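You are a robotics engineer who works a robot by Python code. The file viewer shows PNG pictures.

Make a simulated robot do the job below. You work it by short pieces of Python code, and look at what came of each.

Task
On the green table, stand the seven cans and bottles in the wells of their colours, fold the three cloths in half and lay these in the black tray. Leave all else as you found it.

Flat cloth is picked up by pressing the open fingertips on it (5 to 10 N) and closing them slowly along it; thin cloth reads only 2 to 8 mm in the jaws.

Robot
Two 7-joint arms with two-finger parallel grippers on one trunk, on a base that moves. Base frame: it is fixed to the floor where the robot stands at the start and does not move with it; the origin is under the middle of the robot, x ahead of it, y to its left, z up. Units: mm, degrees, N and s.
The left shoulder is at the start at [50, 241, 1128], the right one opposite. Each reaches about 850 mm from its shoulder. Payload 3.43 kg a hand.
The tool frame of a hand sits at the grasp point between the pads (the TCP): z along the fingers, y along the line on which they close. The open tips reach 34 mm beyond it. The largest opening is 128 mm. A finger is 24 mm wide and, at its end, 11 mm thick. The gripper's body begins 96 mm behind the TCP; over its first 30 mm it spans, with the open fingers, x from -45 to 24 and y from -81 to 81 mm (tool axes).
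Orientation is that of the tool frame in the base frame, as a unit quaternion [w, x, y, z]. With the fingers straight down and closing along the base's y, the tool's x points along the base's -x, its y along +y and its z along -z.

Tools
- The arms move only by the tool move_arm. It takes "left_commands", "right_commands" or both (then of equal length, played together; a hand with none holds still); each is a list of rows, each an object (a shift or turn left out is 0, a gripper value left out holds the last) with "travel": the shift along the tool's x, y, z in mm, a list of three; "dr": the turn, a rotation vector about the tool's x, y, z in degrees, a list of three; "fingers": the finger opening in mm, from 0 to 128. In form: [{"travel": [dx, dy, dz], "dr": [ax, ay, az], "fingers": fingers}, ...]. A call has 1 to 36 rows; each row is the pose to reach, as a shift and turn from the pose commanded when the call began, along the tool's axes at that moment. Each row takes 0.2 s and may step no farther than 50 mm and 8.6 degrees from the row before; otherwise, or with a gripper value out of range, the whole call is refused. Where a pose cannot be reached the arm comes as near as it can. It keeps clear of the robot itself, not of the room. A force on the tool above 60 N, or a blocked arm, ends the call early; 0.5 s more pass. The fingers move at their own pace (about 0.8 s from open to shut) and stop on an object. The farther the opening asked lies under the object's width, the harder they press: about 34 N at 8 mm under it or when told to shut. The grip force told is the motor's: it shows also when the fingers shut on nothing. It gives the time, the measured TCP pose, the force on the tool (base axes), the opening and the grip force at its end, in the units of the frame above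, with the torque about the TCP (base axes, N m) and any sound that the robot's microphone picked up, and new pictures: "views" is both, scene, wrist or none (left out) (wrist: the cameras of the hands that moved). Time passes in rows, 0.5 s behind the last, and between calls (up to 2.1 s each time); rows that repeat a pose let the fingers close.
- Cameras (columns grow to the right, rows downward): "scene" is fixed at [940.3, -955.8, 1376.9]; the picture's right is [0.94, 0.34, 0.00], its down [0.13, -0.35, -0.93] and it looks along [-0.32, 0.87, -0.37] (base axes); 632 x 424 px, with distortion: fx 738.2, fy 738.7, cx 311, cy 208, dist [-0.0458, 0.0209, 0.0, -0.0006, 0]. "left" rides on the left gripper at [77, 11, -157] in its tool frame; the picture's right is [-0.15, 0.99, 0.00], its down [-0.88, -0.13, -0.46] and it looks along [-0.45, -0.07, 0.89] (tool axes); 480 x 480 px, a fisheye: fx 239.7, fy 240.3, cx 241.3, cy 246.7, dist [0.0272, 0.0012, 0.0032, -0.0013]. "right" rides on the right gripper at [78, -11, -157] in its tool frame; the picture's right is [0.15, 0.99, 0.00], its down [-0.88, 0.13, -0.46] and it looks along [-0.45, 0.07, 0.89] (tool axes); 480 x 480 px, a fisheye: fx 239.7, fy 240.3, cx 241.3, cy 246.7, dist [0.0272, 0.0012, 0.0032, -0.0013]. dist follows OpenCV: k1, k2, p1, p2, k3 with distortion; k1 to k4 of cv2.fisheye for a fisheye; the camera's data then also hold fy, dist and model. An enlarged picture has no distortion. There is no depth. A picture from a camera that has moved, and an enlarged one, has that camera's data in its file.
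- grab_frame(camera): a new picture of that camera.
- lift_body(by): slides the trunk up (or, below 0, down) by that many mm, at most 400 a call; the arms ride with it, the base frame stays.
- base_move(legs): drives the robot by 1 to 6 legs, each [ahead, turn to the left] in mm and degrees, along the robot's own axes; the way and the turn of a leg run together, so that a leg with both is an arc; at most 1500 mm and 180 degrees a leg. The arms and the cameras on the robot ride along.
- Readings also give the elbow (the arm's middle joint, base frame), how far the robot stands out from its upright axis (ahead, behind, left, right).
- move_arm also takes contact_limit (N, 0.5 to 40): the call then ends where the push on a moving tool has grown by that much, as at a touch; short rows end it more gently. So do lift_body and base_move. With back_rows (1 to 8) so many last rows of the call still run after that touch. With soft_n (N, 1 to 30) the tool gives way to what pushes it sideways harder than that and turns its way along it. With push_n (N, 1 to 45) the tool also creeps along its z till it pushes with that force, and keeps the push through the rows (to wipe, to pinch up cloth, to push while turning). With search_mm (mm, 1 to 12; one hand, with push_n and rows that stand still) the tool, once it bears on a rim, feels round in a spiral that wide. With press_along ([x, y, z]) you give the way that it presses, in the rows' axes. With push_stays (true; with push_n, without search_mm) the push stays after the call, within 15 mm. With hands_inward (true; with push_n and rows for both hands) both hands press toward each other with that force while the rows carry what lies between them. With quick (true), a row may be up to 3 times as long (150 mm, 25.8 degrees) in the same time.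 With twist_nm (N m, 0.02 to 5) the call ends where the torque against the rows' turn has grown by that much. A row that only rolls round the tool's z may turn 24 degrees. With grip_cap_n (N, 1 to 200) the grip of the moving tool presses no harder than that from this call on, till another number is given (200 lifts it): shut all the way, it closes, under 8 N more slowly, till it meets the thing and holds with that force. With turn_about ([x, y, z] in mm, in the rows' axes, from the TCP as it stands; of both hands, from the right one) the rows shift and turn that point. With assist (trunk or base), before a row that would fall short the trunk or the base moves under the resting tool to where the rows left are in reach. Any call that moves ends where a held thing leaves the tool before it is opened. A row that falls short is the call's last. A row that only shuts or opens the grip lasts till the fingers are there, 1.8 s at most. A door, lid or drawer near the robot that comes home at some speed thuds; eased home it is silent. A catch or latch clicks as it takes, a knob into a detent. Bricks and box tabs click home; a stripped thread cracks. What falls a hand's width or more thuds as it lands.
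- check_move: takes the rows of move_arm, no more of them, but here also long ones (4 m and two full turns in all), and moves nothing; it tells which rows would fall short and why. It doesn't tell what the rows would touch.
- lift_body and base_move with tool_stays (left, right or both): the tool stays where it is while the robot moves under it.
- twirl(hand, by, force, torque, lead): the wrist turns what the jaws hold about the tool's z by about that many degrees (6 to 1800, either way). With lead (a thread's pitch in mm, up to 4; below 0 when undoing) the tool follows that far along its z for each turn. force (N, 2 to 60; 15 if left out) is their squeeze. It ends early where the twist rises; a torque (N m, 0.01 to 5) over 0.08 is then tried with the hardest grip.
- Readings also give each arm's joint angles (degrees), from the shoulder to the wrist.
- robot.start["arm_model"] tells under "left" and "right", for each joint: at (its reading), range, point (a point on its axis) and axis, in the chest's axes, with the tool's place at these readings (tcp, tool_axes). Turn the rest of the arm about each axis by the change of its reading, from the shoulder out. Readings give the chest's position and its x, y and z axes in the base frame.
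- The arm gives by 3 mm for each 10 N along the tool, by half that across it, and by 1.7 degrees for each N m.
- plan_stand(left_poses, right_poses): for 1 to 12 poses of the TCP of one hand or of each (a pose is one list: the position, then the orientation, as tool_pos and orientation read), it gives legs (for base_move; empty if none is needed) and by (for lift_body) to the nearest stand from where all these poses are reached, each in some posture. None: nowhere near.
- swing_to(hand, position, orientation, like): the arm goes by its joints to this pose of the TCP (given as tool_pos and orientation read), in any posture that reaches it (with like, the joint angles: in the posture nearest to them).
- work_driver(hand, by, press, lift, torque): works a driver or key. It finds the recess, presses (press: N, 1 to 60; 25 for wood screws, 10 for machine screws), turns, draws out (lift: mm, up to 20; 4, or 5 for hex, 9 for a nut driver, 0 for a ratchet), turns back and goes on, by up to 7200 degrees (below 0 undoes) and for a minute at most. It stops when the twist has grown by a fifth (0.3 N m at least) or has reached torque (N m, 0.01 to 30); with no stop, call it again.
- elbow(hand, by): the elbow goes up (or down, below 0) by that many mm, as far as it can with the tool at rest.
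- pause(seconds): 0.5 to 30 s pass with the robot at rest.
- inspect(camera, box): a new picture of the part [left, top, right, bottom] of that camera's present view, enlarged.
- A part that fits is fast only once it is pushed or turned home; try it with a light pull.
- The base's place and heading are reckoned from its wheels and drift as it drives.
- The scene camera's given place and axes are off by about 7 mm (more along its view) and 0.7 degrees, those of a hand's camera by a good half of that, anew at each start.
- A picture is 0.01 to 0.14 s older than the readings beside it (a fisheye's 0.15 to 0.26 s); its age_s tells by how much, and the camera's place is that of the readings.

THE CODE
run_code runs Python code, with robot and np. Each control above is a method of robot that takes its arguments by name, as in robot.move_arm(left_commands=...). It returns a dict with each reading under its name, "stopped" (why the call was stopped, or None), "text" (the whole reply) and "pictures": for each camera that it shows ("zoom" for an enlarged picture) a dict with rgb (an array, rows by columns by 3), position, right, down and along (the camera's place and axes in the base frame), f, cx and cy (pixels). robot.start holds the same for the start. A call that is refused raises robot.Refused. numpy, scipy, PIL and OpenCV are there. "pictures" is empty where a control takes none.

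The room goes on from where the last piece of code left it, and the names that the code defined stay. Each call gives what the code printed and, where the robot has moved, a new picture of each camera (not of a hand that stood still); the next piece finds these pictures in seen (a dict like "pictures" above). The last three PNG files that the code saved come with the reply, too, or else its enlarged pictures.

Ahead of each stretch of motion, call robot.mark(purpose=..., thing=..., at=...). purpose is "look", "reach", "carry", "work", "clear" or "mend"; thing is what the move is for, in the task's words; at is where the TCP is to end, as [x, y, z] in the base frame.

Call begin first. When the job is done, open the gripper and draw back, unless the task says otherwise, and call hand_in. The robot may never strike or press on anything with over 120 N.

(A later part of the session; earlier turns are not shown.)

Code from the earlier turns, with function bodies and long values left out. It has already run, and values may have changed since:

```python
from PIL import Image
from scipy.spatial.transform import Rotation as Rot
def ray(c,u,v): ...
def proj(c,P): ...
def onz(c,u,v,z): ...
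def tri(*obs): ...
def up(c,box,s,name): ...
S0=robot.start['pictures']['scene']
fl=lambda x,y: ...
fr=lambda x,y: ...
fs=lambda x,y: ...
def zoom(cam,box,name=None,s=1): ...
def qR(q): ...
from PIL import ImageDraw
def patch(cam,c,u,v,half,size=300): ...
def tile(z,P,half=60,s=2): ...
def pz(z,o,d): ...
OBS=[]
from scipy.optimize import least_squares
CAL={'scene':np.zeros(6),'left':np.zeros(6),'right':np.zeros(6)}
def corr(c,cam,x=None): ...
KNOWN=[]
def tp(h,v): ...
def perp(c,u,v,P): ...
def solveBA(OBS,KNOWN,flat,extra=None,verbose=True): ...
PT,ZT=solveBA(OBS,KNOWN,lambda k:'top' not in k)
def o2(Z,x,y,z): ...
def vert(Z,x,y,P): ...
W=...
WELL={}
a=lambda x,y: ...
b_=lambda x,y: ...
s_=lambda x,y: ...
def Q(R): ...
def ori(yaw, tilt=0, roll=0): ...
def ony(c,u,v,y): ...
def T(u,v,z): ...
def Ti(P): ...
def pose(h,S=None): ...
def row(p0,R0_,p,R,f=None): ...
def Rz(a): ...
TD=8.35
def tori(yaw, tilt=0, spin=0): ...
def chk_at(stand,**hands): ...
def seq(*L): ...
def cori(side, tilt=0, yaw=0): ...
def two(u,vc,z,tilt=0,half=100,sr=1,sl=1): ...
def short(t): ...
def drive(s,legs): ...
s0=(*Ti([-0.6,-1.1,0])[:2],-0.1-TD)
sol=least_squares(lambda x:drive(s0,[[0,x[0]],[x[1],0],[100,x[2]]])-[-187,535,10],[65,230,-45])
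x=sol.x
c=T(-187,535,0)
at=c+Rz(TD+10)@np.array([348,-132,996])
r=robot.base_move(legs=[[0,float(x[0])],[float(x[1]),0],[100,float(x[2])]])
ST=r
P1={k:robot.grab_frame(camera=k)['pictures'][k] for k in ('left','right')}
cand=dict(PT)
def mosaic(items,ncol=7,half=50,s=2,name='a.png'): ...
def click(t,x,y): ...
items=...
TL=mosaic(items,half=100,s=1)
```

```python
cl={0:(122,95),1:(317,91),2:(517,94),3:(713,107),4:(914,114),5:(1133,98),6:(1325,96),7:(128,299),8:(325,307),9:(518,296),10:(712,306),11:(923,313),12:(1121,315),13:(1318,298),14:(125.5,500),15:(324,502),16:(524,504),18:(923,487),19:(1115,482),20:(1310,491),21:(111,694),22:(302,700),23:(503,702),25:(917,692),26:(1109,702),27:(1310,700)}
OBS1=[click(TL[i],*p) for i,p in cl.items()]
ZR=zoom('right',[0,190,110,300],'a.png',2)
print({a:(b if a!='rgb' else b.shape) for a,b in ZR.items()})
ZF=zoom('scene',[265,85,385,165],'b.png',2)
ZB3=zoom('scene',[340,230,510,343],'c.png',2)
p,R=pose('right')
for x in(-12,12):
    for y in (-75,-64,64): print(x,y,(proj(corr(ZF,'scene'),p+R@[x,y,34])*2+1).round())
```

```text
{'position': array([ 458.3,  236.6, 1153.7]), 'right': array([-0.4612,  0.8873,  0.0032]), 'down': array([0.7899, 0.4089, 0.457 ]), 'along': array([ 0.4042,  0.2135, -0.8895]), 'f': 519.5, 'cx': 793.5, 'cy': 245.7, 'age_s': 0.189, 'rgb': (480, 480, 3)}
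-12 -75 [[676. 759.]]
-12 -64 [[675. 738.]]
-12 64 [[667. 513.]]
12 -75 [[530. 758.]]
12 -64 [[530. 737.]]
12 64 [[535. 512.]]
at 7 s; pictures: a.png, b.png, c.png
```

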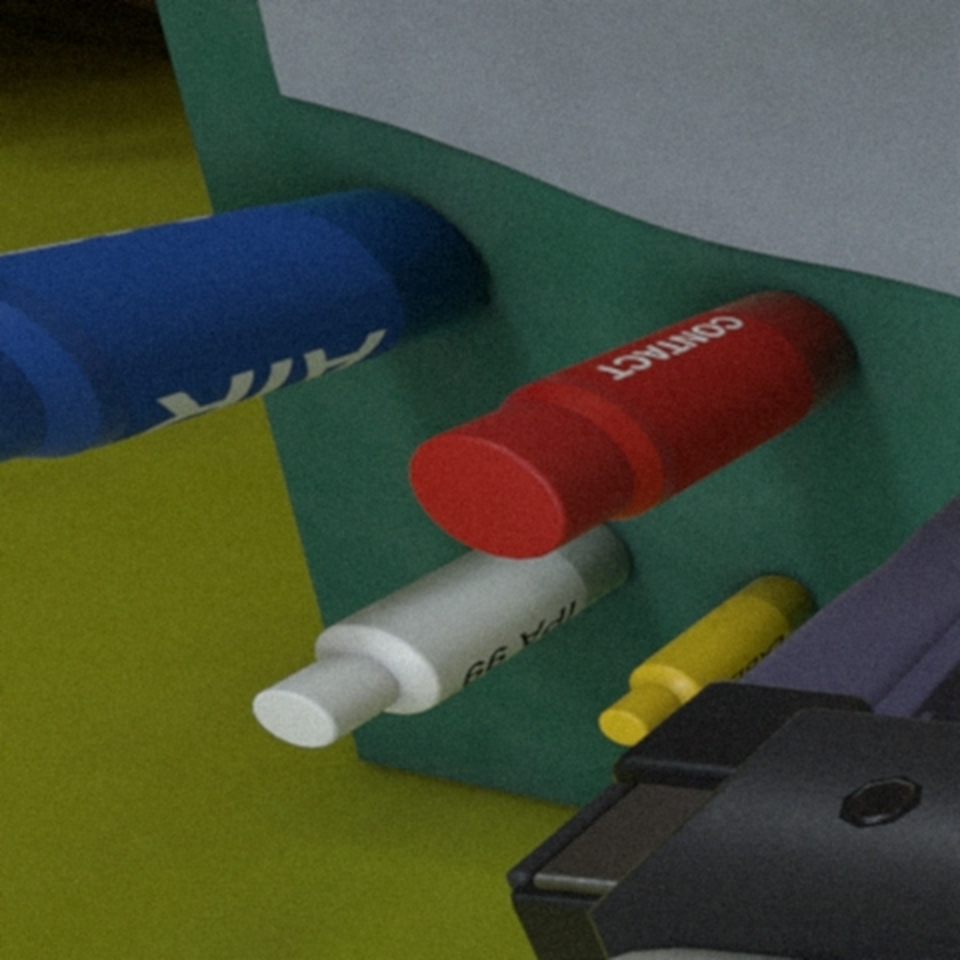

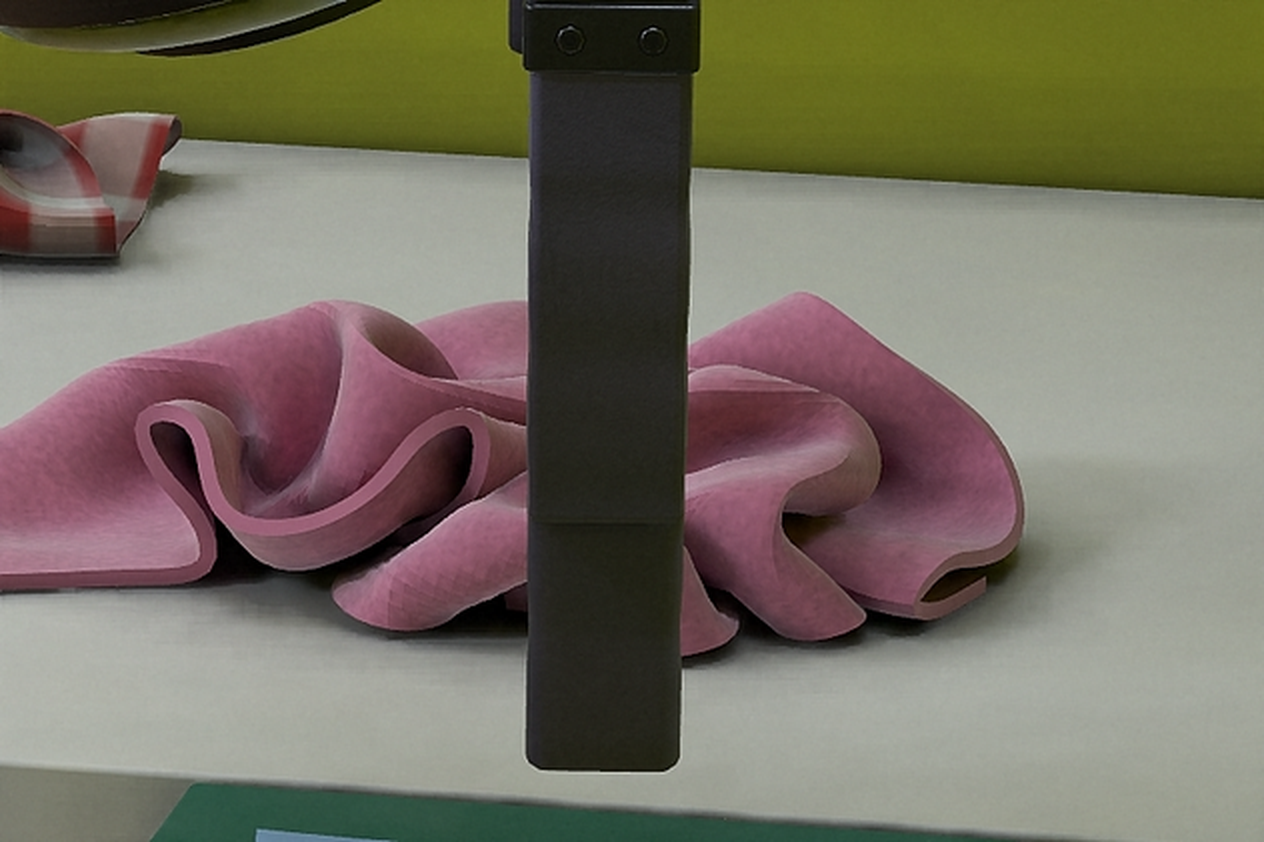

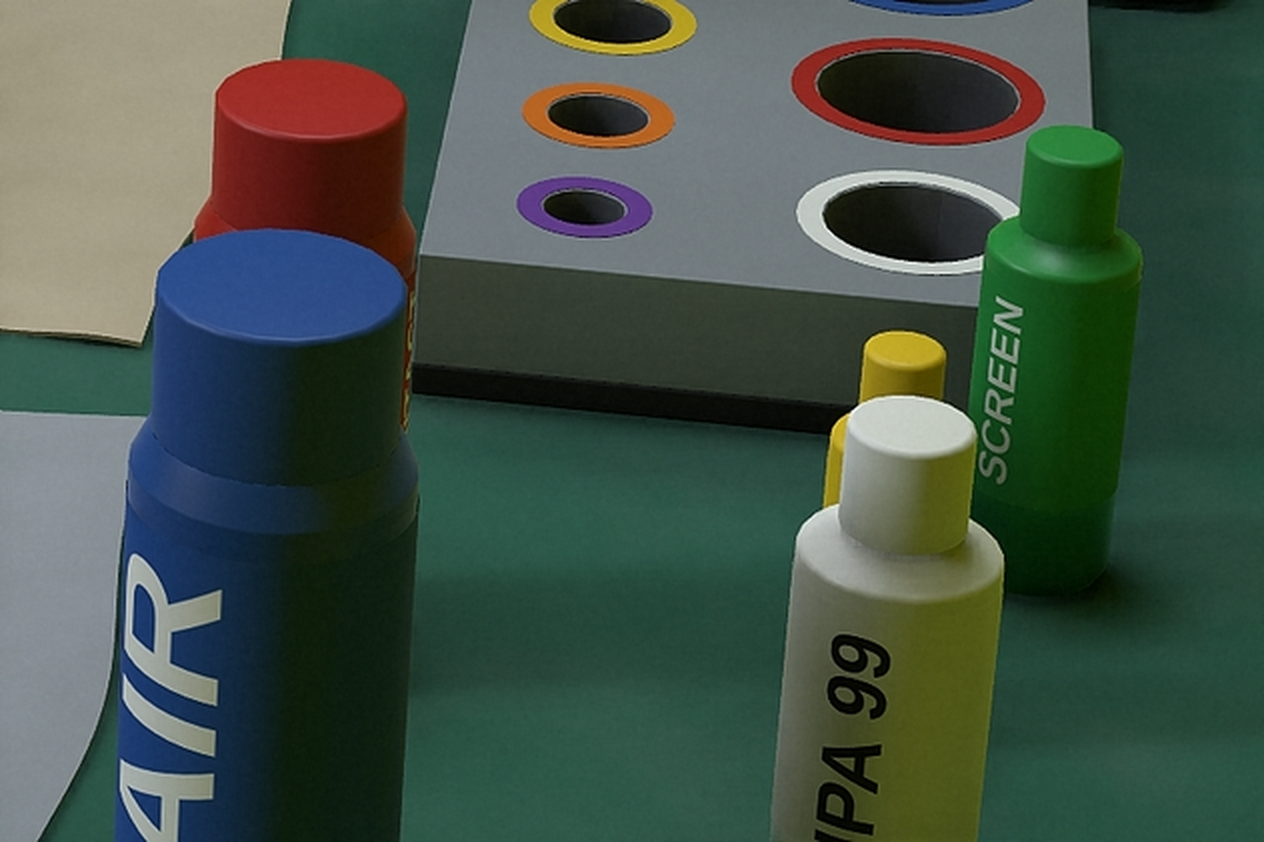

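```python
def h2(x,y): return (x/2-.5,y/2-.5)
Z1r=zoom('scene',[390,205,510,285]); Z3r=zoom('scene',[320,230,530,380])
ALL=[(*o,0) for o in OBS]+[(*o,1) for o in OBS1]
for k,p in {'red top':(311,98),'blue top':(282,285),'white top':(911,425),'yellow top':(904,349),'green top':(1074,145)}.items(): ALL.append((k,'scene',ZB3,*h2(*p),0))
for k,p in {'red top':(489,496),'white top':(294,718),'yellow top':(620,726)}.items(): ALL.append((k,'right',ZR,*h2(*p),1))
for k,(a,b) in W.items():
    if k!='white': ALL.append(('well top '+k,'scene',Z1r,*h2((a[0]+b[0])/2,(a[1]+b[1])/2),0))
ALL.append(('well top white','scene',Z1r,*h2(771,575.5),0))
ALL.append(('grey far right','scene',Z3r,*h2(126,795),0))
KN=[(*k,0) for k in KNOWN]
p,R=pose('right')
KN.append(('scene',ZF,*h2(527,770),p+R@[12.5,-75,34],0.7,1)); KN.append(('scene',ZF,*h2(680,771),p+R@[-12.5,-75,34],0.7,1))
STC={1:np.array([153.5,283.8,0])}; STX={1:np.zeros(4)}
def s2w(s,P,X=None):
    if s==0: return np.array(P,float)
    x=STX[s] if X is None else X
    return STC[s]+(np.array(P,float)-STC[s])@Rz(x[3]).T+x[:3]
def w2s(s,P):
    x=STX[s]; return STC[s]+(np.array(P,float)-STC[s]-x[:3])@Rz(x[3])
def camw(z,cam,s,C=None,X=None):
    c=corr(z,cam,C)
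    if s and cam!='scene':
        x=STX[s] if X is None else X
        c['position']=s2w(s,c['position'],x)
        for a in('right','down','along'): c[a]=Rz(x[3])@c[a]
    return c
PRI={'blue top':(735.3,-106.4,928.6),'green top':(849.9,106.4,878.6)}
def BA():
    keys=sorted(set(o[0] for o in ALL)); cams=['scene','left','right']; ss=sorted(STX)
    P0=[]
    for kk in keys:
        ob=[(camw(z,cam,s),u,v) for k,cam,z,u,v,s in ALL if k==kk]
        P0.append(tri(*ob)[0] if len(ob)>1 else onz(*ob[0],PRI[kk][2] if kk in PRI else 814 if 'well' in kk else 781))
    sig={'scene':np.array([5,5,9,.5,.5,.5]),'left':np.array([2.5,2.5,3,.3,.3,.3]),'right':np.array([2.5,2.5,3,.3,.3,.3])}
    n=20+4*len(ss)
    def un(x): return {c:x[6*i:6*i+6] for i,c in enumerate(cams)},x[18],x[19],{s:x[20+4*i:24+4*i] for i,s in enumerate(ss)},dict(zip(keys,x[n:].reshape(-1,3)))
    def res(x):
        C,zt,zr,X,P=un(x)
        r=[C[c]/sig[c] for c in cams]+[X[s]/[20,20,0.7,2] for s in ss]
        for k,cam,z,u,v,s in ALL: r.append(perp(camw(z,cam,s,C[cam],X.get(s)),u,v,P[k])/0.6)
        for cam,z,u,v,Xp,sg,s in KN: r.append(perp(camw(z,cam,s,C[cam],X.get(s)),u,v,s2w(s,Xp,X.get(s)))/sg)
        r.append(np.array([(P[k][2]-zt)/0.4 for k in keys if 'top' not in k]+[(P[k][2]-zr)/0.1 for k in keys if 'well' in k]+[(P[k][2]-PRI[k][2])/3 for k in keys if k in PRI]))
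        return np.concatenate(r)
    s=least_squares(res,np.concatenate([CAL[c] for c in cams]+[[781,814]]+[STX[s] for s in ss]+P0),loss='soft_l1',f_scale=2,max_nfev=15)
    C,zt,zr,X,P=un(s.x); sd=np.sqrt(np.diag(np.linalg.inv(s.jac.T@s.jac)))
    for c in cams: CAL[c]=C[c].copy(); print(c,CAL[c].round(2))
    for k in ss: STX[k]=X[k].copy(); print('stand',k,X[k].round(2))
    print('zt',zt,'zr',zr,'cost',s.cost)
    for j,k in enumerate(keys): print(k,Ti(P[k]),sd[n+3*j:n+3+3*j].round(1),[round(float(np.linalg.norm(perp(camw(z,cam,s_),u,v,P[k]))),1) for kk,cam,z,u,v,s_ in ALL if kk==k])
    print([round(float(np.linalg.norm(perp(camw(z,cam,s_),u,v,s2w(s_,Xp)))),1) for cam,z,u,v,Xp,sg,s_ in KN])
    return P
PW=BA()
```

```text
scene [ 6.34  3.84 12.47 -0.66  0.23 -0.24]
left [-2.25 -1.06 -1.56  0.04  0.29 -0.46]
right [-1.58 -1.25 -0.24  0.24  0.09 -0.09]
stand 1 [ 1.72  2.11 -0.42 -0.72]
zt 779.3868944424675 zr 813.2579811922435 cost 42.13864290977402
blue far left [274.5 870.6 779.5] [1.4 1.9 0.8] [0.5, 0.1, 0.7, 0.4]
blue far right [278.5 620.8 779.4] [1.3 1.5 0.8] [0.3]
blue near left [ 21.5 868.4 779.5] [1.3 1.7 0.8] [1.2, 0.7, 0.7, 0.4]
blue near right [ 26.8 618.  779.6] [0.9 1.1 0.7] [0.2, 0.4, 0.3, 0.2, 0.3]
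blue top [327.   65.5 928.9] [2.  6.1 3. ] [0.1]
green top [470.9 260.  879.2] [1.6 6.9 3. ] [0.0]
grey far left [277.4 288.7 779.5] [1.2 1.2 0.8] [0.4]
grey far right [278.1  38.9 779.2] [1.2 1.3 0.8] [0.5, 0.9]
grey near left [ 25.  288.6 779.4] [0.6 0.6 0.7] [0.2, 0.4, 0.6, 1.2, 1.5]
grey near right [ 25.4  39.1 779.2] [0.7 0.8 0.7] [0.5, 0.8, 0.6, 0.8]
orange top [267.7 590.9 849.2] [1.1 1.4 1. ] [0.8, 0.7, 0.1]
purple top [ 98.7 599.1 842.1] [0.9 1.1 0.8] [0.7, 0.2, 0.4, 0.4]
red top [317.9 202.  901.7] [1.1 1.2 0.8] [0.1, 0.3]
tan far left [283.2 571.3 779.2] [1.1 1.4 0.8] [0.2, 0.5, 0.2]
tan far right [270.8 321.7 779.3] [1.  1.  0.8] [0.7, 0.1, 0.6]
tan near left [ 31.2 586.2 779.3] [0.9 1.  0.7] [0.3, 0.2, 0.3, 0.4, 0.5]
tan near right [ 18.9 336.  779.6] [0.6 0.6 0.7] [0.3, 0.3, 0.6, 0.7, 0.3]
well top blue [442.9 501.8 813.3] [1.4 2.5 0.8] [0.7]
well top green [368.4 512.  813.2] [1.2 1.4 0.8] [0.5, 0.2]
well top orange [368.3 394.9 813.2] [1.2 1.3 0.8] [0.2, 0.5, 0.3]
well top purple [368.6 345.  813.2] [1.2 1.5 0.8] [0.3, 0.2]
well top red [442.9 422.8 813.3] [1.4 2.3 0.8] [0.6]
well top white [442.9 351.2 813.3] [1.4 2.1 0.8] [0.6]
well top yellow [368.6 450.9 813.3] [1.2 1.3 0.8] [0.3, 0.1]
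white top [438.8 117.3 886.3] [1.5 1.4 0.9] [0.2, 0.4]
yellow top [438.4 195.  861.6] [1.4 1.4 0.9] [0.2, 0.5]
[0.6, 0.5, 1.3, 0.6, 0.7, 0.7, 0.6, 0.9, 0.5, 1.4, 0.7, 0.8, 1.6, 2.0, 1.2, 0.5, 0.8, 0.6, 0.5]
at 7 s; pictures: 164_zoom.png, 165_zoom.png
```

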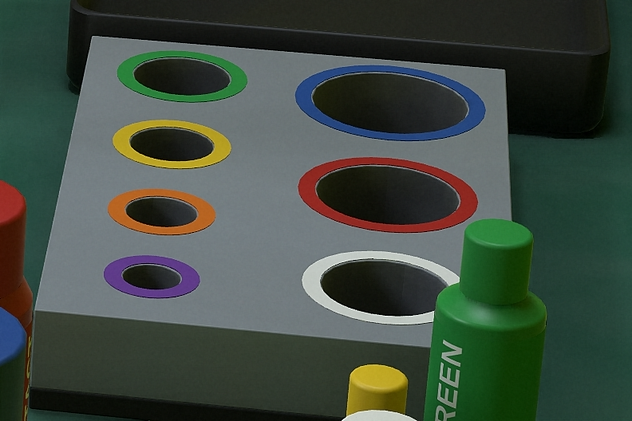

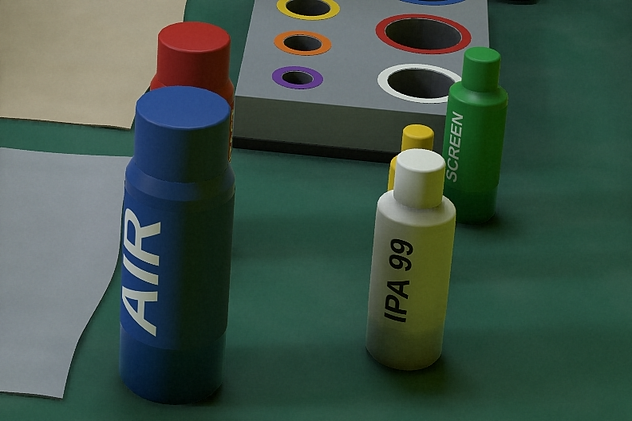

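```python
from scipy.spatial.transform import Slerp
CUR=1
def Wp(u,v,z): return w2s(CUR,T(u,v,z))
def Wi(P): return Ti(s2w(CUR,P))
def WR(R): return Rz(-STX[CUR][3])@R
def wori(yaw,tilt): return WR(tori(yaw,tilt))
def camt(z,cam):   # camera in the told frame of the present stand
    c=corr(z,cam)
    if cam=='scene':
        c['position']=w2s(CUR,c['position'])
        for a in('right','down','along'): c[a]=WR(c[a])
    return c
CMD={h:pose(h) for h in('left','right')}; FG={'left':128.,'right':128.}
def dense(wps,rad):
    # wps: list of (p,R,f); corners rounded by quadratic blends; returns samples
    n=len(wps); P=np.array([w[0] for w in wps],float); L=np.linalg.norm(np.diff(P,axis=0),axis=1)
    rads=rad if hasattr(rad,'__len__') else [rad]*(n-2)
    Rs=Rot.from_matrix([w[1] for w in wps]); sl=Slerp(np.arange(n),Rs); F=np.array([w[2] for w in wps],float)
    S=np.linspace(0,n-1,200*(n-1)+1); Pp=np.stack([np.interp(S,np.arange(n),P[:,i]) for i in range(3)],1)
    for i in range(1,n-1):
        if min(L[i-1],L[i])<1e-3 or rads[i-1]<=0: continue
        a=min(rads[i-1]/L[i-1],.5 if i>1 else .9); b=min(rads[i-1]/L[i],.5 if i<n-2 else .9)
        m=(S>=i-a)&(S<=i+b); t=((S[m]-(i-a))/(a+b))[:,None]
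        A=P[i]+(P[i-1]-P[i])*a; B=P[i]+(P[i+1]-P[i])*b
        Pp[m]=(1-t)**2*A+2*t*(1-t)*P[i]+t*t*B
    return S,Pp,sl(S),np.interp(S,np.arange(n),F)
def plan(W,rad=40,v=42,w=7.5,acc=2.5,vseg=None):
    D={}
    for h,L in W.items():
        wps=[(CMD[h][0],CMD[h][1],FG[h])]
        for x in L: wps.append((x[0],x[1],x[2] if len(x)>2 and x[2] is not None else wps[-1][2]))
        D[h]=dense(wps,rad)
    S=next(iter(D.values()))[0]; dt=np.zeros(len(S)-1)
    vv=np.full(len(S)-1,float(v))
    if vseg is not None: vv=np.array(vseg,float)[np.minimum((S[:-1]+1e-9).astype(int),len(vseg)-1)]
    for h,(S,Pp,Rr,F) in D.items():
        dt=np.maximum(dt,np.linalg.norm(np.diff(Pp,axis=0),axis=1)/vv)
        dt=np.maximum(dt,np.degrees((Rr[:-1].inv()*Rr[1:]).magnitude())/w)
    tt=np.concatenate([[0],np.cumsum(dt+1e-7)]); Tt=tt[-1]
    N=int(max(2,np.ceil(Tt+acc))); a=min(acc,N/2)
    x=np.linspace(0,N,2001); vel=np.clip(np.minimum(x,N-x)/a,0,1); s=np.concatenate([[0],np.cumsum((vel[1:]+vel[:-1])/2)]); s=s/s[-1]*Tt
    si=np.interp(np.interp(np.arange(1,N+1),x,s),tt,np.arange(len(S)))
    out={}
    for h,(S,Pp,Rr,F) in D.items():
        sl=Slerp(np.arange(len(S)),Rr); k=np.arange(len(S))
        out[h]=[(np.array([np.interp(i,k,Pp[:,j]) for j in range(3)]),sl(min(i,len(S)-1)).as_matrix(),float(np.interp(i,k,F))) for i in si]
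    return out
def rows(PL): return {h+'_commands':[row(*CMD[h],p,R,round(f,1)) for p,R,f in L] for h,L in PL.items()}
def check(PL): return robot.check_move(**rows(PL))['text']
def brief(r,hs):
    print('t',r['time'],'stopped',r['stopped'],'chest z',r['chest position'][2],r.get('sound',''))
    for h in hs:
        p,R=pose(h,r)
        print(h,'tab',Wi(p),'err',(p-CMD[h][0]).round(1),np.degrees(Rot.from_matrix(CMD[h][1].T@R).as_rotvec()).round(2),'F',r[h+'_force'],'gap',r[h+'_finger_gap'],'grip',r[h+'_grasp_force'],'j',r[h+'_joint angles'])
    known=('time','left_','right_','trunk travel','robot x','stands out','chest')
    for l in r['text'].split('\n'):
        if not l.startswith(known): print('  >',l)
def run(PL,**kw):
    global ST
    r=robot.move_arm(**rows(PL),**kw); ST=r
    for h,L in PL.items():
        FG[h]=L[-1][2]
        CMD[h]=pose(h,r) if (r['stopped'] or 'push_n' in kw or 'soft_n' in kw) else (L[-1][0],L[-1][1])
    brief(r,PL.keys()); return r
def go(W,rad=40,v=42,w=7.5,acc=2.5,vseg=None,**kw):
    PL=plan(W,rad,v,w,acc,vseg); t=check(PL)
    if 'every row is in reach' not in t: print('NOT RUN:',t); return None
    return run(PL,**kw)
def mark(purpose,thing,p): robot.mark(purpose=purpose,thing=thing,at=[round(float(x),1) for x in p])
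TAB=777.5
BOT={'red':dict(uv=(317.9,202),d=44,top=901.7,g=850),'blue':dict(uv=(327,68),d=51,top=927.5,g=868),'white':dict(uv=(438.8,117.3),d=37.5,top=886.3,g=843),'green':dict(uv=(470.9,263),d=31.5,top=877.5,g=838),'yellow':dict(uv=(438.4,195),d=26,top=861.6,g=831),'orange':dict(uv=(267.7,590.9),d=21,top=849.2,g=826),'purple':dict(uv=(98.7,599.1),d=15.5,top=842.1,g=822)}
WU={k:Ti(PW['well top '+k]) for k in BOT}
b=BOT['red']; R=wori(-10,30); G=Wp(*b['uv'],b['g']); z=R[:,2]
mark('reach','red can',G-14*z)
r=go(dict(right=[(G-150*z,R,74),(G-85*z,R,74)]),rad=50)
```

```text
t 9.7 stopped None chest z 1128.0 
right tab [275.8 208.8 923.7] err [-0.1 -0.6  0.1] [-0.03 -0.02 -0.09] F [-0.3, -1.7, 1.1] gap 74.0 grip 0.1 j [87.8, 93.1, -87.8, 135.2, -116.9, 76.3, -114.8]
  > right joints allow a turn about the tool's z of: [280.0, -50.0]
at 10 s; pictures: scene, right
```

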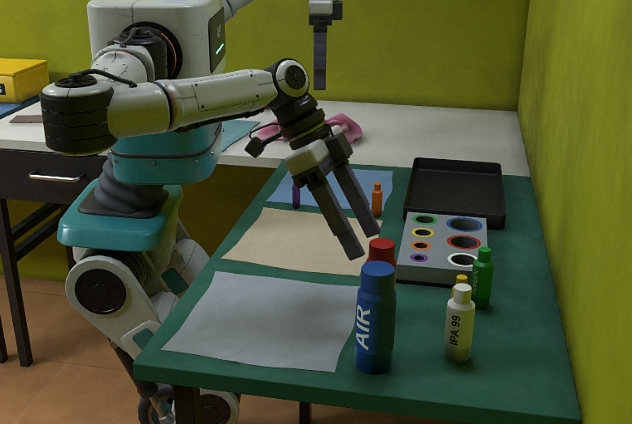

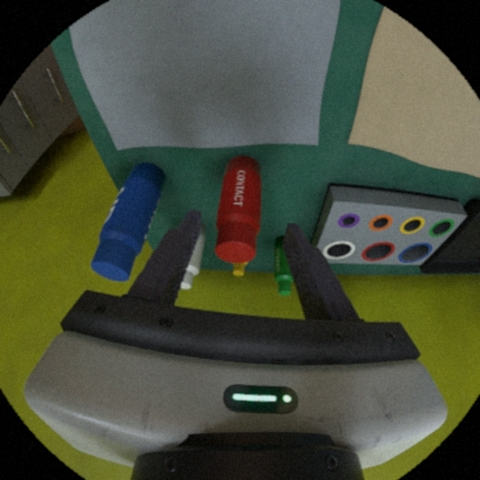

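```python
Za=zoom('right',[200,215,310,305]);Zb=zoom('right',[315,195,465,280]);Zc=zoom('right',[80,160,180,290])
def ov(z,cam,circles,name,s=2,gain=1.5):
    c=camt(z,cam); im=Image.fromarray(np.clip(z['rgb']*float(gain),0,255).astype('uint8')); im=im.resize((im.width*s,im.height*s),Image.BICUBIC); d=ImageDraw.Draw(im)
    for P,rad,*ax in circles:
        a=np.linspace(0,2*np.pi,37); B=ax[0] if ax else np.eye(3)
        X=np.array(P)+(np.stack([np.cos(a),np.sin(a),0*a],1)*rad)@B.T
        for q in (proj(c,np.vstack([X,P]))+.5)*s: d.ellipse([q[0]-1,q[1]-1,q[0]+1,q[1]+1],fill='cyan')
    if name: im.save(name)
    return im
WD={'green':34.6,'yellow':28.9,'orange':23.9,'purple':18.6,'blue':54.5,'red':47.5,'white':40.4}
CAP={'red':38,'blue':44,'white':23,'green':19,'yellow':16,'orange':13,'purple':10}
circ=[(Wp(*WU[k]),WD[k]/2) for k in WU]+[(Wp(*b['uv'],b['top']),CAP[k]/2) for k,b in BOT.items()]+[(Wp(*b['uv'],TAB),b['d']/2) for k,b in BOT.items()]
ov(Za,'right',circ,'a.png');ov(Zb,'right',circ,'b.png');ov(Zc,'right',circ,'c.png')
```

```text
at 10 s; pictures: a.png, b.png, c.png
```

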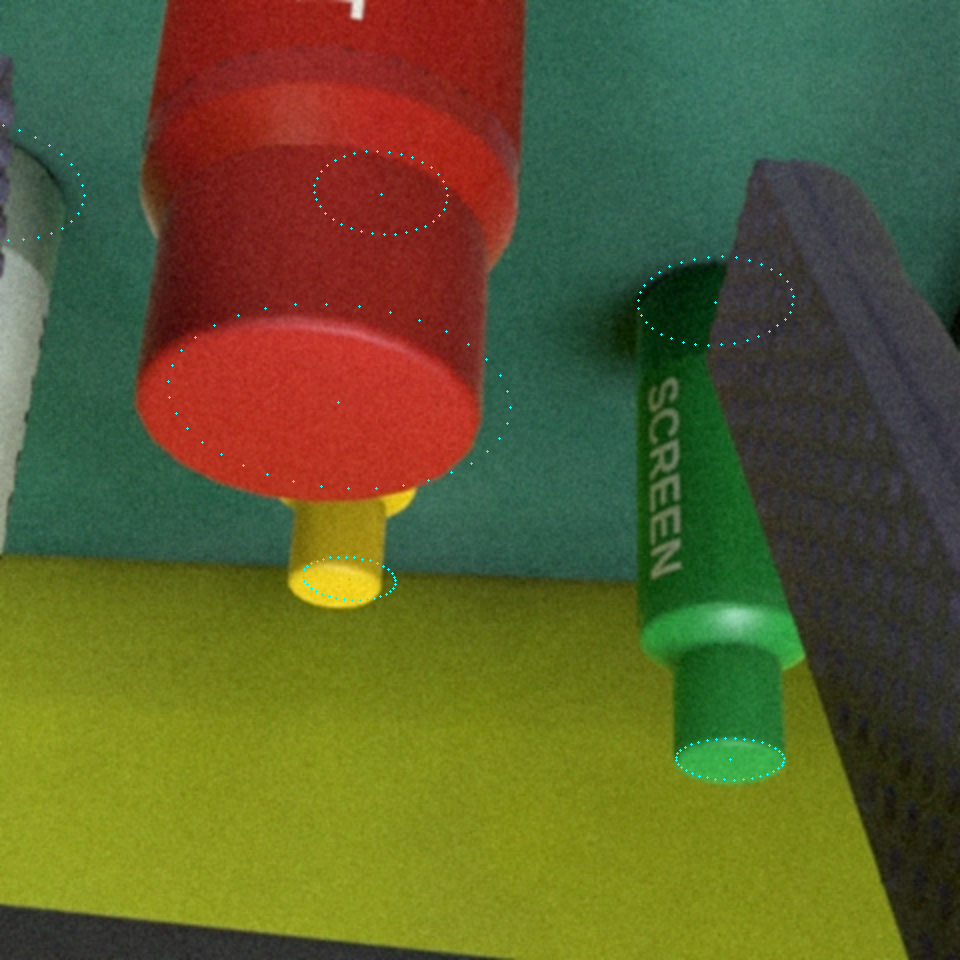

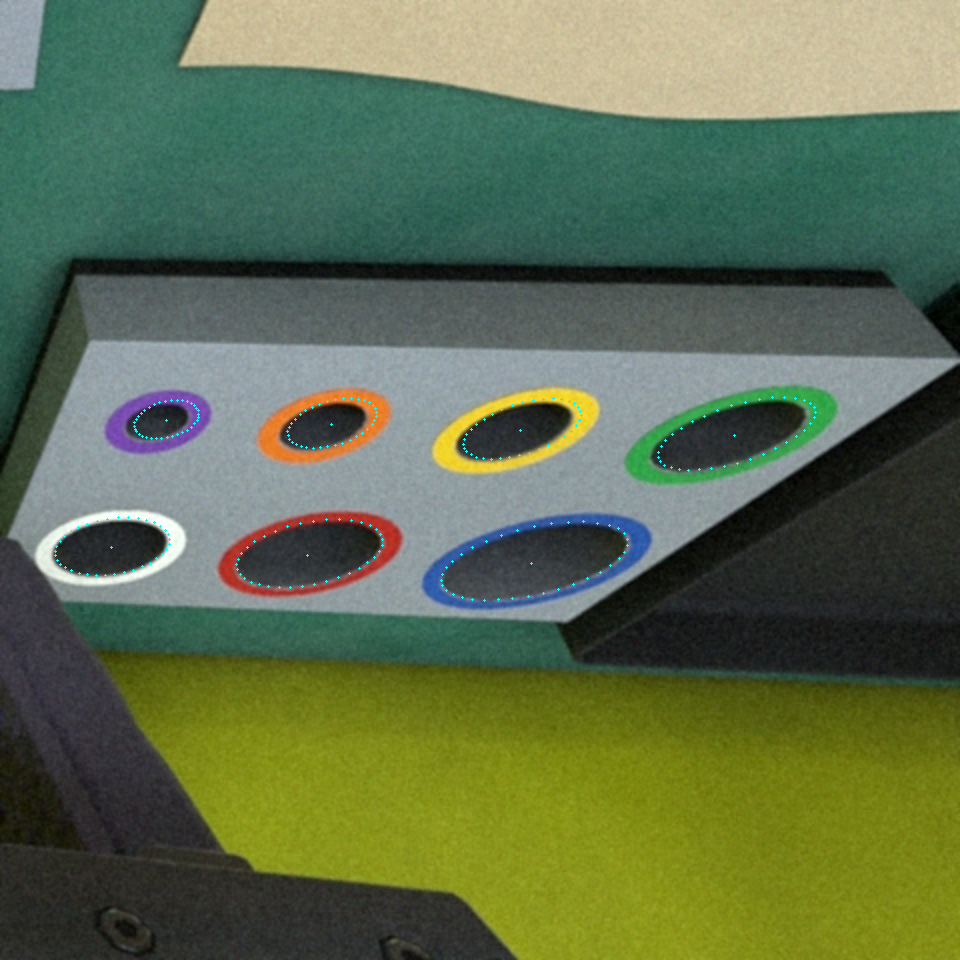

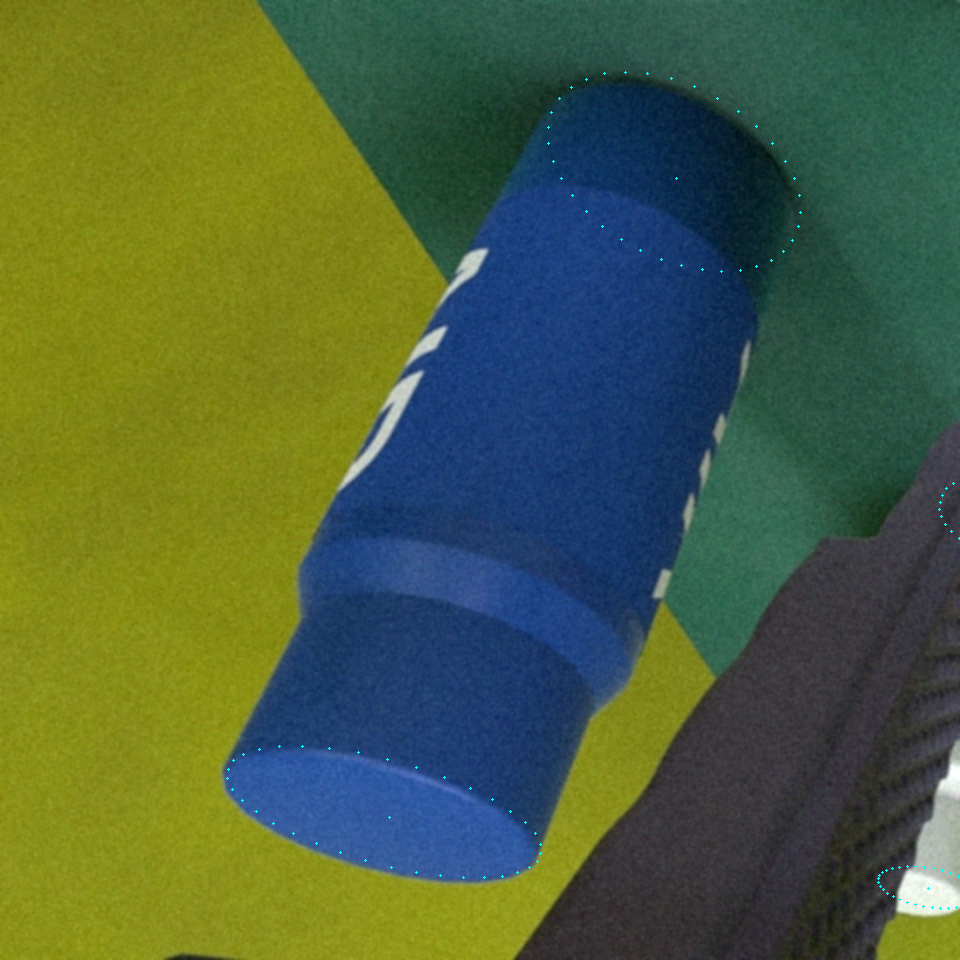

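```python
from scipy.ndimage import map_coordinates, gaussian_filter
def sample(z,c,X,sig=1.0):
    q=proj(c,X.reshape(-1,3)); im=gaussian_filter(z['rgb'].astype(float),(sig,sig,0))
    v=np.stack([map_coordinates(im[:,:,i],[q[:,1],q[:,0]],order=1,cval=np.nan) for i in range(3)],1)
    return v.reshape(*X.shape[:-1],3)
def fitcirc(z,cam,P,rad,span=3.5,fixr=False,ang=None,sig=1.0):
    c=camt(z,cam); P=np.array(P,float); a=np.linspace(0,2*np.pi,120,endpoint=False) if ang is None else ang
    D=np.stack([np.cos(a),np.sin(a),0*a],1); r=rad
    for sp in (span,span*.6,1.2):
        t=np.arange(-sp,sp+.01,.1)
        V=sample(z,c,P+D[:,None,:]*(r+t)[None,:,None],sig)
        g=np.linalg.norm(V[:,4:]-V[:,:-4],axis=2); ok=~np.isnan(g).any(1); g=np.nan_to_num(g)
        e=r+t[2:-2][g.argmax(1)]; E=(P+D*e[:,None])[ok]
        f=lambda x:np.linalg.norm(E[:,:2]-x[:2],axis=1)-(rad if fixr else x[2])
        s=least_squares(f,[P[0],P[1],r],loss='cauchy',f_scale=.25); P[:2]=s.x[:2]; r=rad if fixr else s.x[2]
    return P,r,float(np.mean(np.abs(f(s.x))<.4)),proj(c,P)[0]
for nm,z,cam in (('hand',Zb,'right'),('scene',Z1r,'scene')):
    for k in WU:
        P,rr,q,uv=fitcirc(z,cam,Wp(*WU[k]),WD[k]/2+6.3)
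        print(nm,k,Wi(P),round(2*rr,1),round(q,2))
        if cam=='scene': ALL[:]=[o for o in ALL if not(o[0]=='well top '+k and o[1]=='scene')]
        ALL.append(('well top '+k,cam,z,*uv,0 if cam=='scene' else 1))
for k,z,cam,dv in (('red',Za,'right',-3),('yellow',Za,'right',-2.5),('green',Za,'right',0),('blue',Zc,'right',0),('red',ZB3,'scene',0),('blue',ZB3,'scene',0),('white',ZB3,'scene',0),('green',ZB3,'scene',0),('yellow',ZB3,'scene',0)):
    b=BOT[k]; P,rr,q,uv=fitcirc(z,cam,Wp(b['uv'][0]+(1.5 if dv else 0),b['uv'][1]+dv,b['top']),CAP[k]/2,span=3)
    print(cam,k,Wi(P),round(2*rr,1),round(q,2),(uv*2+1).round())
```

```text
hand red [444.1 423.1 813.3] 59.7 0.84
hand blue [444.  502.6 813.3] 66.9 0.76
hand white [444.6 350.8 813.3] 53.4 0.79
hand green [369.8 510.9 813.2] 47.1 0.8
hand yellow [370.1 449.6 813.3] 40.9 0.88
hand orange [370.2 393.1 813.2] 35.8 0.92
hand purple [370.1 342.7 813.2] 30.9 0.9
scene red [442.8 424.6 813.3] 60.2 0.95
scene blue [442.7 503.7 813.3] 67.3 0.93
scene white [442.8 353.  813.3] 52.8 0.82
scene green [368.5 511.9 813.2] 47.4 0.97
scene yellow [368.5 451.2 813.3] 40.8 1.0
scene orange [368.6 394.7 813.2] 36.4 0.93
scene purple [368.6 344.7 813.2] 31.3 0.97
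right red [321.1 198.2 901.7] 38.6 0.78 [306. 417.]
right yellow [441.3 192.3 861.6] 16.3 0.87 [335. 586.]
right green [471.9 263.  877.5] 19.8 0.7 [729. 762.]
right blue [328.6  66.1 927.5] 45.1 0.6 [383. 822.]
scene red [318.  201.3 901.7] 38.0 0.72 [310.  99.]
scene blue [326.5  68.5 927.5] 43.8 0.72 [281. 284.]
scene white [438.9 116.5 886.3] 23.3 0.83 [911. 426.]
scene green [471.  263.4 877.5] 19.3 0.69 [1073.  146.]
scene yellow [438.8 194.8 861.6] 15.7 0.79 [905. 350.]
at 10 s; pictures: none, as the robot has not moved
```

```python
def fingerov(z,cam,h,name,s=2,gain=1.6):
    c=camt(z,cam); p,R=pose(h); g=ST[h+'_finger_gap']/2
    im=Image.fromarray(np.clip(z['rgb']*float(gain),0,255).astype('uint8')); im=im.resize((im.width*s,im.height*s),Image.BICUBIC); d=ImageDraw.Draw(im)
    for x in(-12,12):
        for y in (-g-11,-g,g,g+11):
            for zz in (34,24,14,4):
                q=(proj(c,p+R@[x,y,zz])[0]+.5)*s; d.ellipse([q[0]-1.5,q[1]-1.5,q[0]+1.5,q[1]+1.5],fill='cyan' if zz==34 else 'yellow')
            print(x,y,((proj(c,p+R@[x,y,34])[0]+.5)*s).round())
    im.save(name)
Zs=zoom('scene',[315,205,420,275]); fingerov(Zs,'scene','right','a.png')
Zh=zoom('right',[180,170,310,300]); fingerov(Zh,'right','right','b.png')
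```

```text
-12 -48.0 [567. 607.]
-12 -37.0 [595. 569.]
-12 37.0 [770. 334.]
-12 48.0 [794. 302.]
12 -48.0 [400. 668.]
12 -37.0 [429. 630.]
12 37.0 [611. 394.]
12 48.0 [637. 361.]
-12 -48.0 [ 67. 480.]
-12 -37.0 [155. 492.]
-12 37.0 [734. 570.]
-12 48.0 [818. 581.]
12 -48.0 [ 76. 296.]
12 -37.0 [169. 309.]
12 37.0 [779. 396.]
12 48.0 [866. 408.]
at 10 s; pictures: a.png, b.png
```

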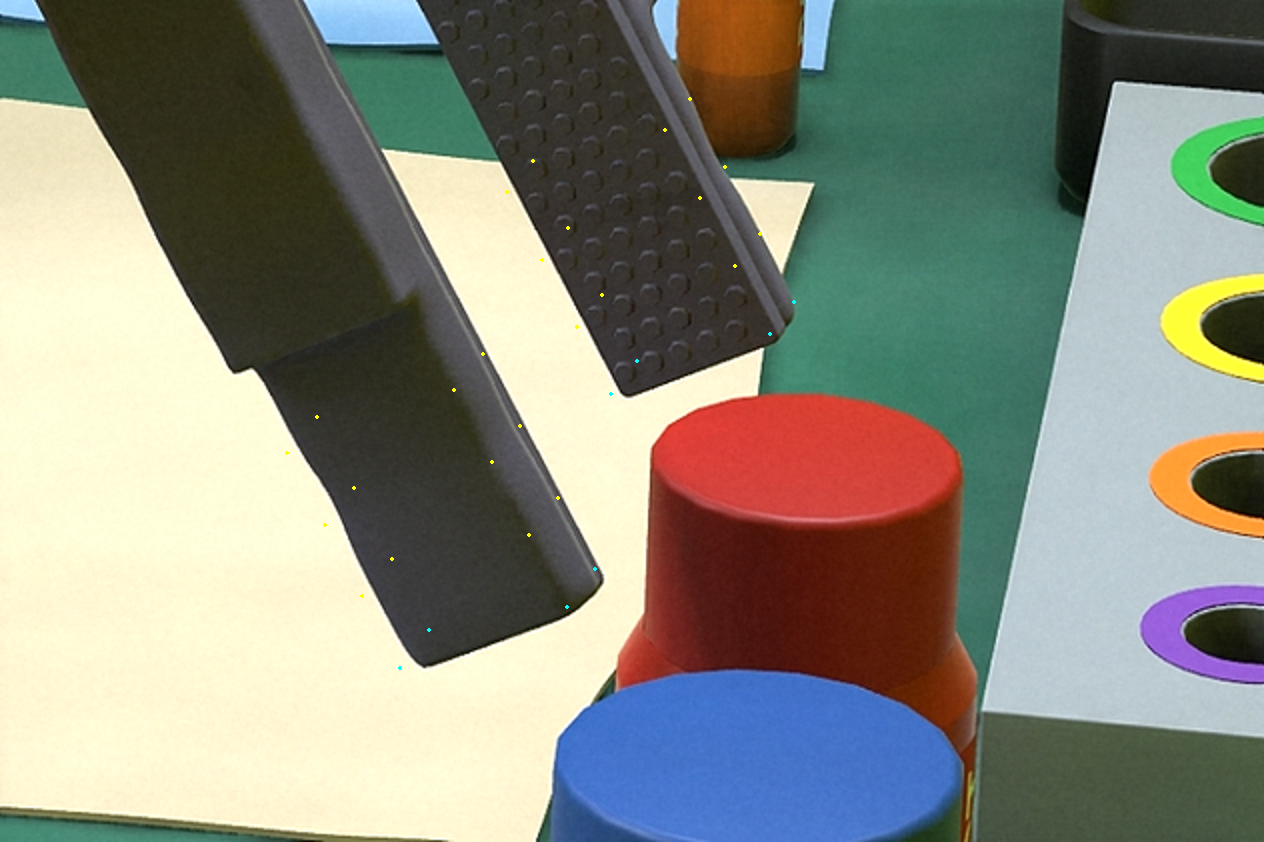

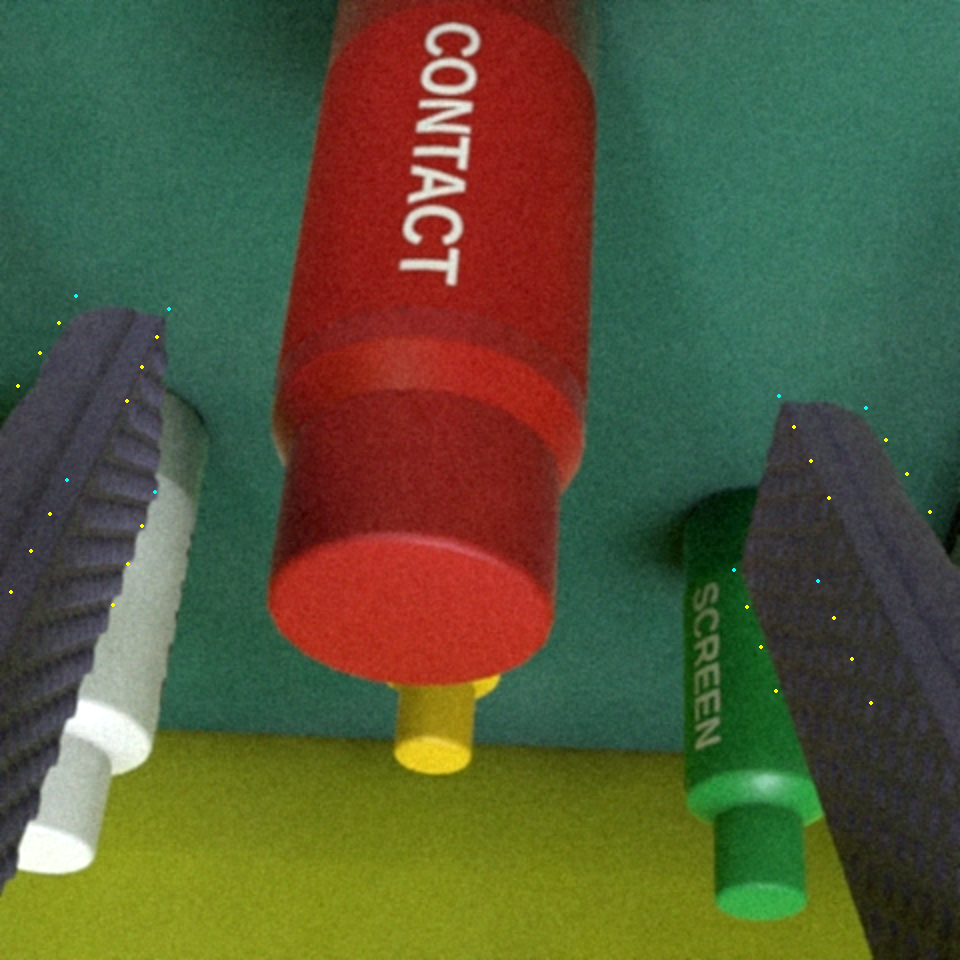

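```python
ALL[:]=[o for o in ALL if not(o[2] is ZR or o[2] is ZB3)]
for k,z,cam,xy in (('red',Za,'right',(306,417)),('yellow',Za,'right',(335,586)),('green',Za,'right',(729,762)),('blue',Zc,'right',(383,822)),('red',ZB3,'scene',(310,99)),('blue',ZB3,'scene',(281,284)),('white',ZB3,'scene',(911,426)),('green',ZB3,'scene',(1073,146)),('yellow',ZB3,'scene',(905,350)),('white',Zh,'right',(53,850))):
    ALL.append((k+' top',cam,z,*h2(*xy),0 if cam=='scene' else 1))
ALL.append(('tan far right','right',Zb,*h2(178,66),1)); ALL.append(('grey far left','right',Zb,*h2(35,89),1))
p,R=pose('right')
for v,xy in (((11.5,37,34),(625,398)),((-11.5,37,34),(777,342)),((-11.5,-37,34),(604,580)),((11.5,-47,34),(423,668))): KN.append(('scene',Zs,*h2(*xy),p+R@np.array(v),0.8,1))
for v,xy in (((11.5,-37,34),(166,317)),((11.5,37,34),(781,403)),((-11.5,37,34),(742,566))): KN.append(('right',Zh,*h2(*xy),p+R@np.array(v),0.5,1))
PRI={}
PW=BA()
```

```text
scene [ 2.37  3.83  9.03 -0.67  0.43 -0.17]
left [-1.91 -2.02 -2.02 -0.33 -0.02 -0.2 ]
right [-1.05 -2.31 -2.62  0.04 -0.28  0.15]
stand 1 [ 3.57 -0.18 -0.57 -0.69]
zt 780.8045352361115 zr 815.2743267965716 cost 31.586674121298483
blue far left [277.9 865.7 780.9] [1.1 1.2 0.7] [0.2, 0.1, 0.5, 0.4]
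blue far right [281.2 616.4 780.8] [1.1 1.1 0.7] [0.0]
blue near left [ 25.2 864.4 780.7] [1.  1.2 0.6] [0.4, 0.3, 0.5, 0.3]
blue near right [ 29.1 615.  780.9] [0.7 0.8 0.6] [0.2, 0.2, 0.3, 0.2, 0.2]
blue top [326.6  63.6 929.1] [0.9 1.  0.7] [0.3, 0.3]
green top [471.8 258.8 879. ] [1.  1.1 0.8] [0.2, 0.2]
grey far left [278.3 283.1 780.8] [0.9 0.8 0.6] [0.1, 0.1]
grey far right [277.9  33.1 780.9] [0.8 1.  0.6] [0.2, 0.2]
grey near left [ 25.6 286.3 780.8] [0.6 0.5 0.6] [0.3, 0.1, 0.3, 0.8, 1.4]
grey near right [ 24.7  36.4 780.7] [0.5 0.6 0.6] [0.5, 0.4, 0.3, 0.2]
orange top [269.6 586.6 850.8] [0.8 1.  0.8] [0.6, 0.5, 0.3]
purple top [100.6 596.1 843.1] [0.7 0.8 0.7] [0.5, 0.3, 0.3, 0.2]
red top [318.7 195.4 903.9] [0.8 0.9 0.7] [0.0, 0.0]
tan far left [285.3 567.  780.7] [0.9 1.  0.6] [0.3, 0.5, 0.1]
tan far right [272.  317.2 780.8] [0.7 0.7 0.6] [0.1, 0.2, 0.2, 0.4]
tan near left [ 33.3 583.3 780.6] [0.7 0.8 0.6] [0.1, 0.1, 0.3, 0.3, 0.6]
tan near right [ 19.7 333.7 781. ] [0.6 0.5 0.6] [0.2, 0.2, 0.2, 0.1, 0.4]
well top blue [444.6 497.8 815.3] [1.  1.3 0.7] [0.3, 0.2]
well top green [370.3 506.5 815.3] [0.8 1.  0.7] [0.6, 0.5, 0.2]
well top orange [369.9 389.3 815.3] [0.8 0.9 0.7] [0.5, 0.6, 0.5, 0.2]
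well top purple [369.8 338.9 815.3] [0.8 1.  0.7] [0.3, 0.1, 0.1]
well top red [444.3 418.6 815.3] [0.9 1.2 0.7] [0.2, 0.1]
well top white [444.2 346.6 815.3] [0.9 1.1 0.7] [0.4, 0.3]
well top yellow [370.3 445.5 815.3] [0.8 1.  0.7] [0.3, 0.4, 0.1]
white top [439.4 112.7 888. ] [1.  1.  0.8] [0.6, 0.6]
yellow top [439.3 188.7 863.9] [0.9 1.  0.8] [0.0, 0.0]
[0.1, 0.1, 0.2, 1.1, 1.7, 0.7, 0.6, 0.7, 0.3, 1.1, 0.3, 0.7, 1.0, 1.0, 1.7, 0.3, 0.5, 0.5, 0.6, 0.3, 0.3, 0.4, 0.7, 1.4, 0.1, 0.5]
at 10 s; pictures: none, as the robot has not moved
```

```python
TAB=779.0
for k in BOT:
    t=Ti(PW[k+' top']); BOT[k]['uv']=(t[0],t[1]); BOT[k]['top']=t[2]
WU={k:Ti(PW['well top '+k]) for k in BOT}; RZ=815.3
def shut(h,f,cap=None,n=1,**kw):
    PL={h:[(CMD[h][0],CMD[h][1],float(f))]*n}
    if cap: kw['grip_cap_n']=cap
    return run(PL,**kw)
b=BOT['red']; R=wori(-10,30); G=Wp(*b['uv'],b['g']); z=R[:,2]
mark('reach','red can',G-14*z)
r=go(dict(right=[(G-14*z,R,58)]),v=30)
r=shut('right',0,15)
```

```text
t 11.2 stopped None chest z 1128.0 
right tab [311.9 196.  862.1] err [ 0.2 -0.6  0. ] [0.01 0.09 0.1 ] F [-0.6, -1.9, 0.8] gap 59.0 grip 0.0 j [80.3, 88.2, -93.0, 126.2, -125.6, 66.0, -112.9]
  > right joints allow a turn about the tool's z of: [280.0, -60.0]
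t 12.7 stopped None chest z 1128.0 
right tab [311.9 196.2 861.9] err [ 0.2 -0.4 -0.2] [0.01 0.09 0.1 ] F [-0.7, -1.6, 0.6] gap 44.2 grip 14.0 j [80.3, 88.2, -93.0, 126.2, -125.6, 66.0, -112.9]
  > right joints allow a turn about the tool's z of: [280.0, -60.0]
at 13 s; pictures: scene, right
```

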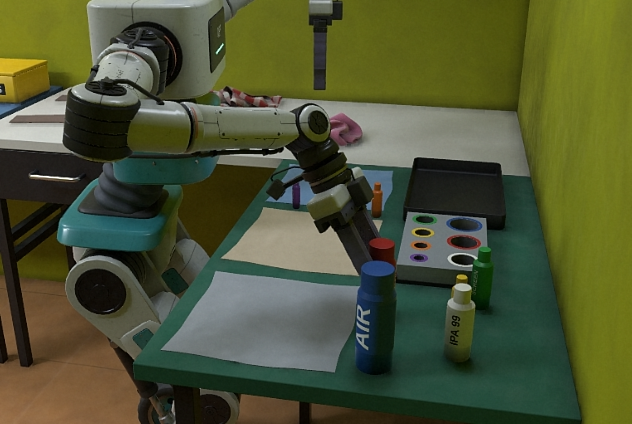

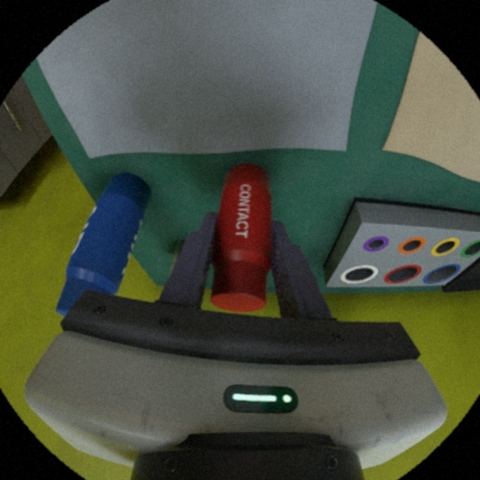

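```python
HOLD={}
def take(k):
    b=BOT[k]; p,R=pose('right'); B=Wp(*b['uv'],TAB); o=R.T@(B-p); print('offset in tool',o.round(2)); o[1]=0
    HOLD.update(k=k,o=o,up=R.T@np.array([0,0,1.]))
def tcp_for(B,R): return B-R@HOLD['o']
def carry(k,yaw,tilt,via=(),lift=62,hover=7):
    R0_=CMD['right'][1]; R1=wori(yaw,tilt); b=BOT[k]
    tgt=tcp_for(Wp(*WU[k][:2],RZ+hover),R1); mark('carry',k+(' can' if k in('red','blue') else ' bottle'),tgt-[0,0,hover+29])
    L=[(CMD['right'][0]+[0,0,lift],R0_)]+[(tcp_for(Wp(*x[:3]),wori(x[3],tilt)),wori(x[3],tilt)) for x in via]+[(tgt+[0,0,TAB+lift-RZ-hover],R1),(tgt,R1)]
    return go(dict(right=L),rad=[25]+[60]*len(via)+[25],v=38)
def look(k,name='a.png'):
    p,R=pose('right'); b=BOT[k]; B=p+R@HOLD['o']; up_=R@HOLD['up']; Wl=Wp(*WU[k])
    circ=[(Wl,WD[k]/2+6.2),(B,b['d']/2),(B+up_*(b['top']-TAB),CAP[k]/2)]
    out={}
    c=robot.grab_frame(camera='right')['pictures']['right']; u,v=proj(camt(c,'right'),Wl+[0,0,5])[0]; hw=max(40,WD[k]*1.05)
    out['right']=zoom('right',[u-hw,v-hw,u+hw,v+hw])
    u,v=proj(camt(S0,'scene'),Wl+[0,0,18])[0]; out['scene']=zoom('scene',[u-53,v-35,u+53,v+35])
    ov(out['right'],'right',circ,'a.png'); ov(out['scene'],'scene',circ,'b.png')
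    for cam,z in out.items():
        P,rr,q,uv=fitcirc(z,cam,Wl,WD[k]/2+6.2,span=3,fixr=True); print(cam,'well',Wi(P),round(q,2))
    print('bottle base assumed',Wi(B))
    return out
BOT['red']['d']=44.5
take('red'); r=carry('red',5,30); LK=look('red')
```

```text
offset in tool [35.46  0.31 75.28]
t 15.3 stopped None chest z 1127.7 
right tab [437.9 417.8 904.2] err [ 0.5 -0.1 -1. ] [ 0.14  0.35 -0.03] F [0.1, -1.5, 0.7] gap 44.2 grip 13.8 j [89.5, 44.5, -92.5, 98.3, -117.2, 72.7, -116.5]
  > right joints allow a turn about the tool's z of: [320.0, -60.0]
right well [443.2 417.7 815.3] 0.59
scene well [444.3 418.7 815.3] 0.78
bottle base assumed [444.3 418.1 821.3]
at 15 s; pictures: scene, right, a.png, b.png
```

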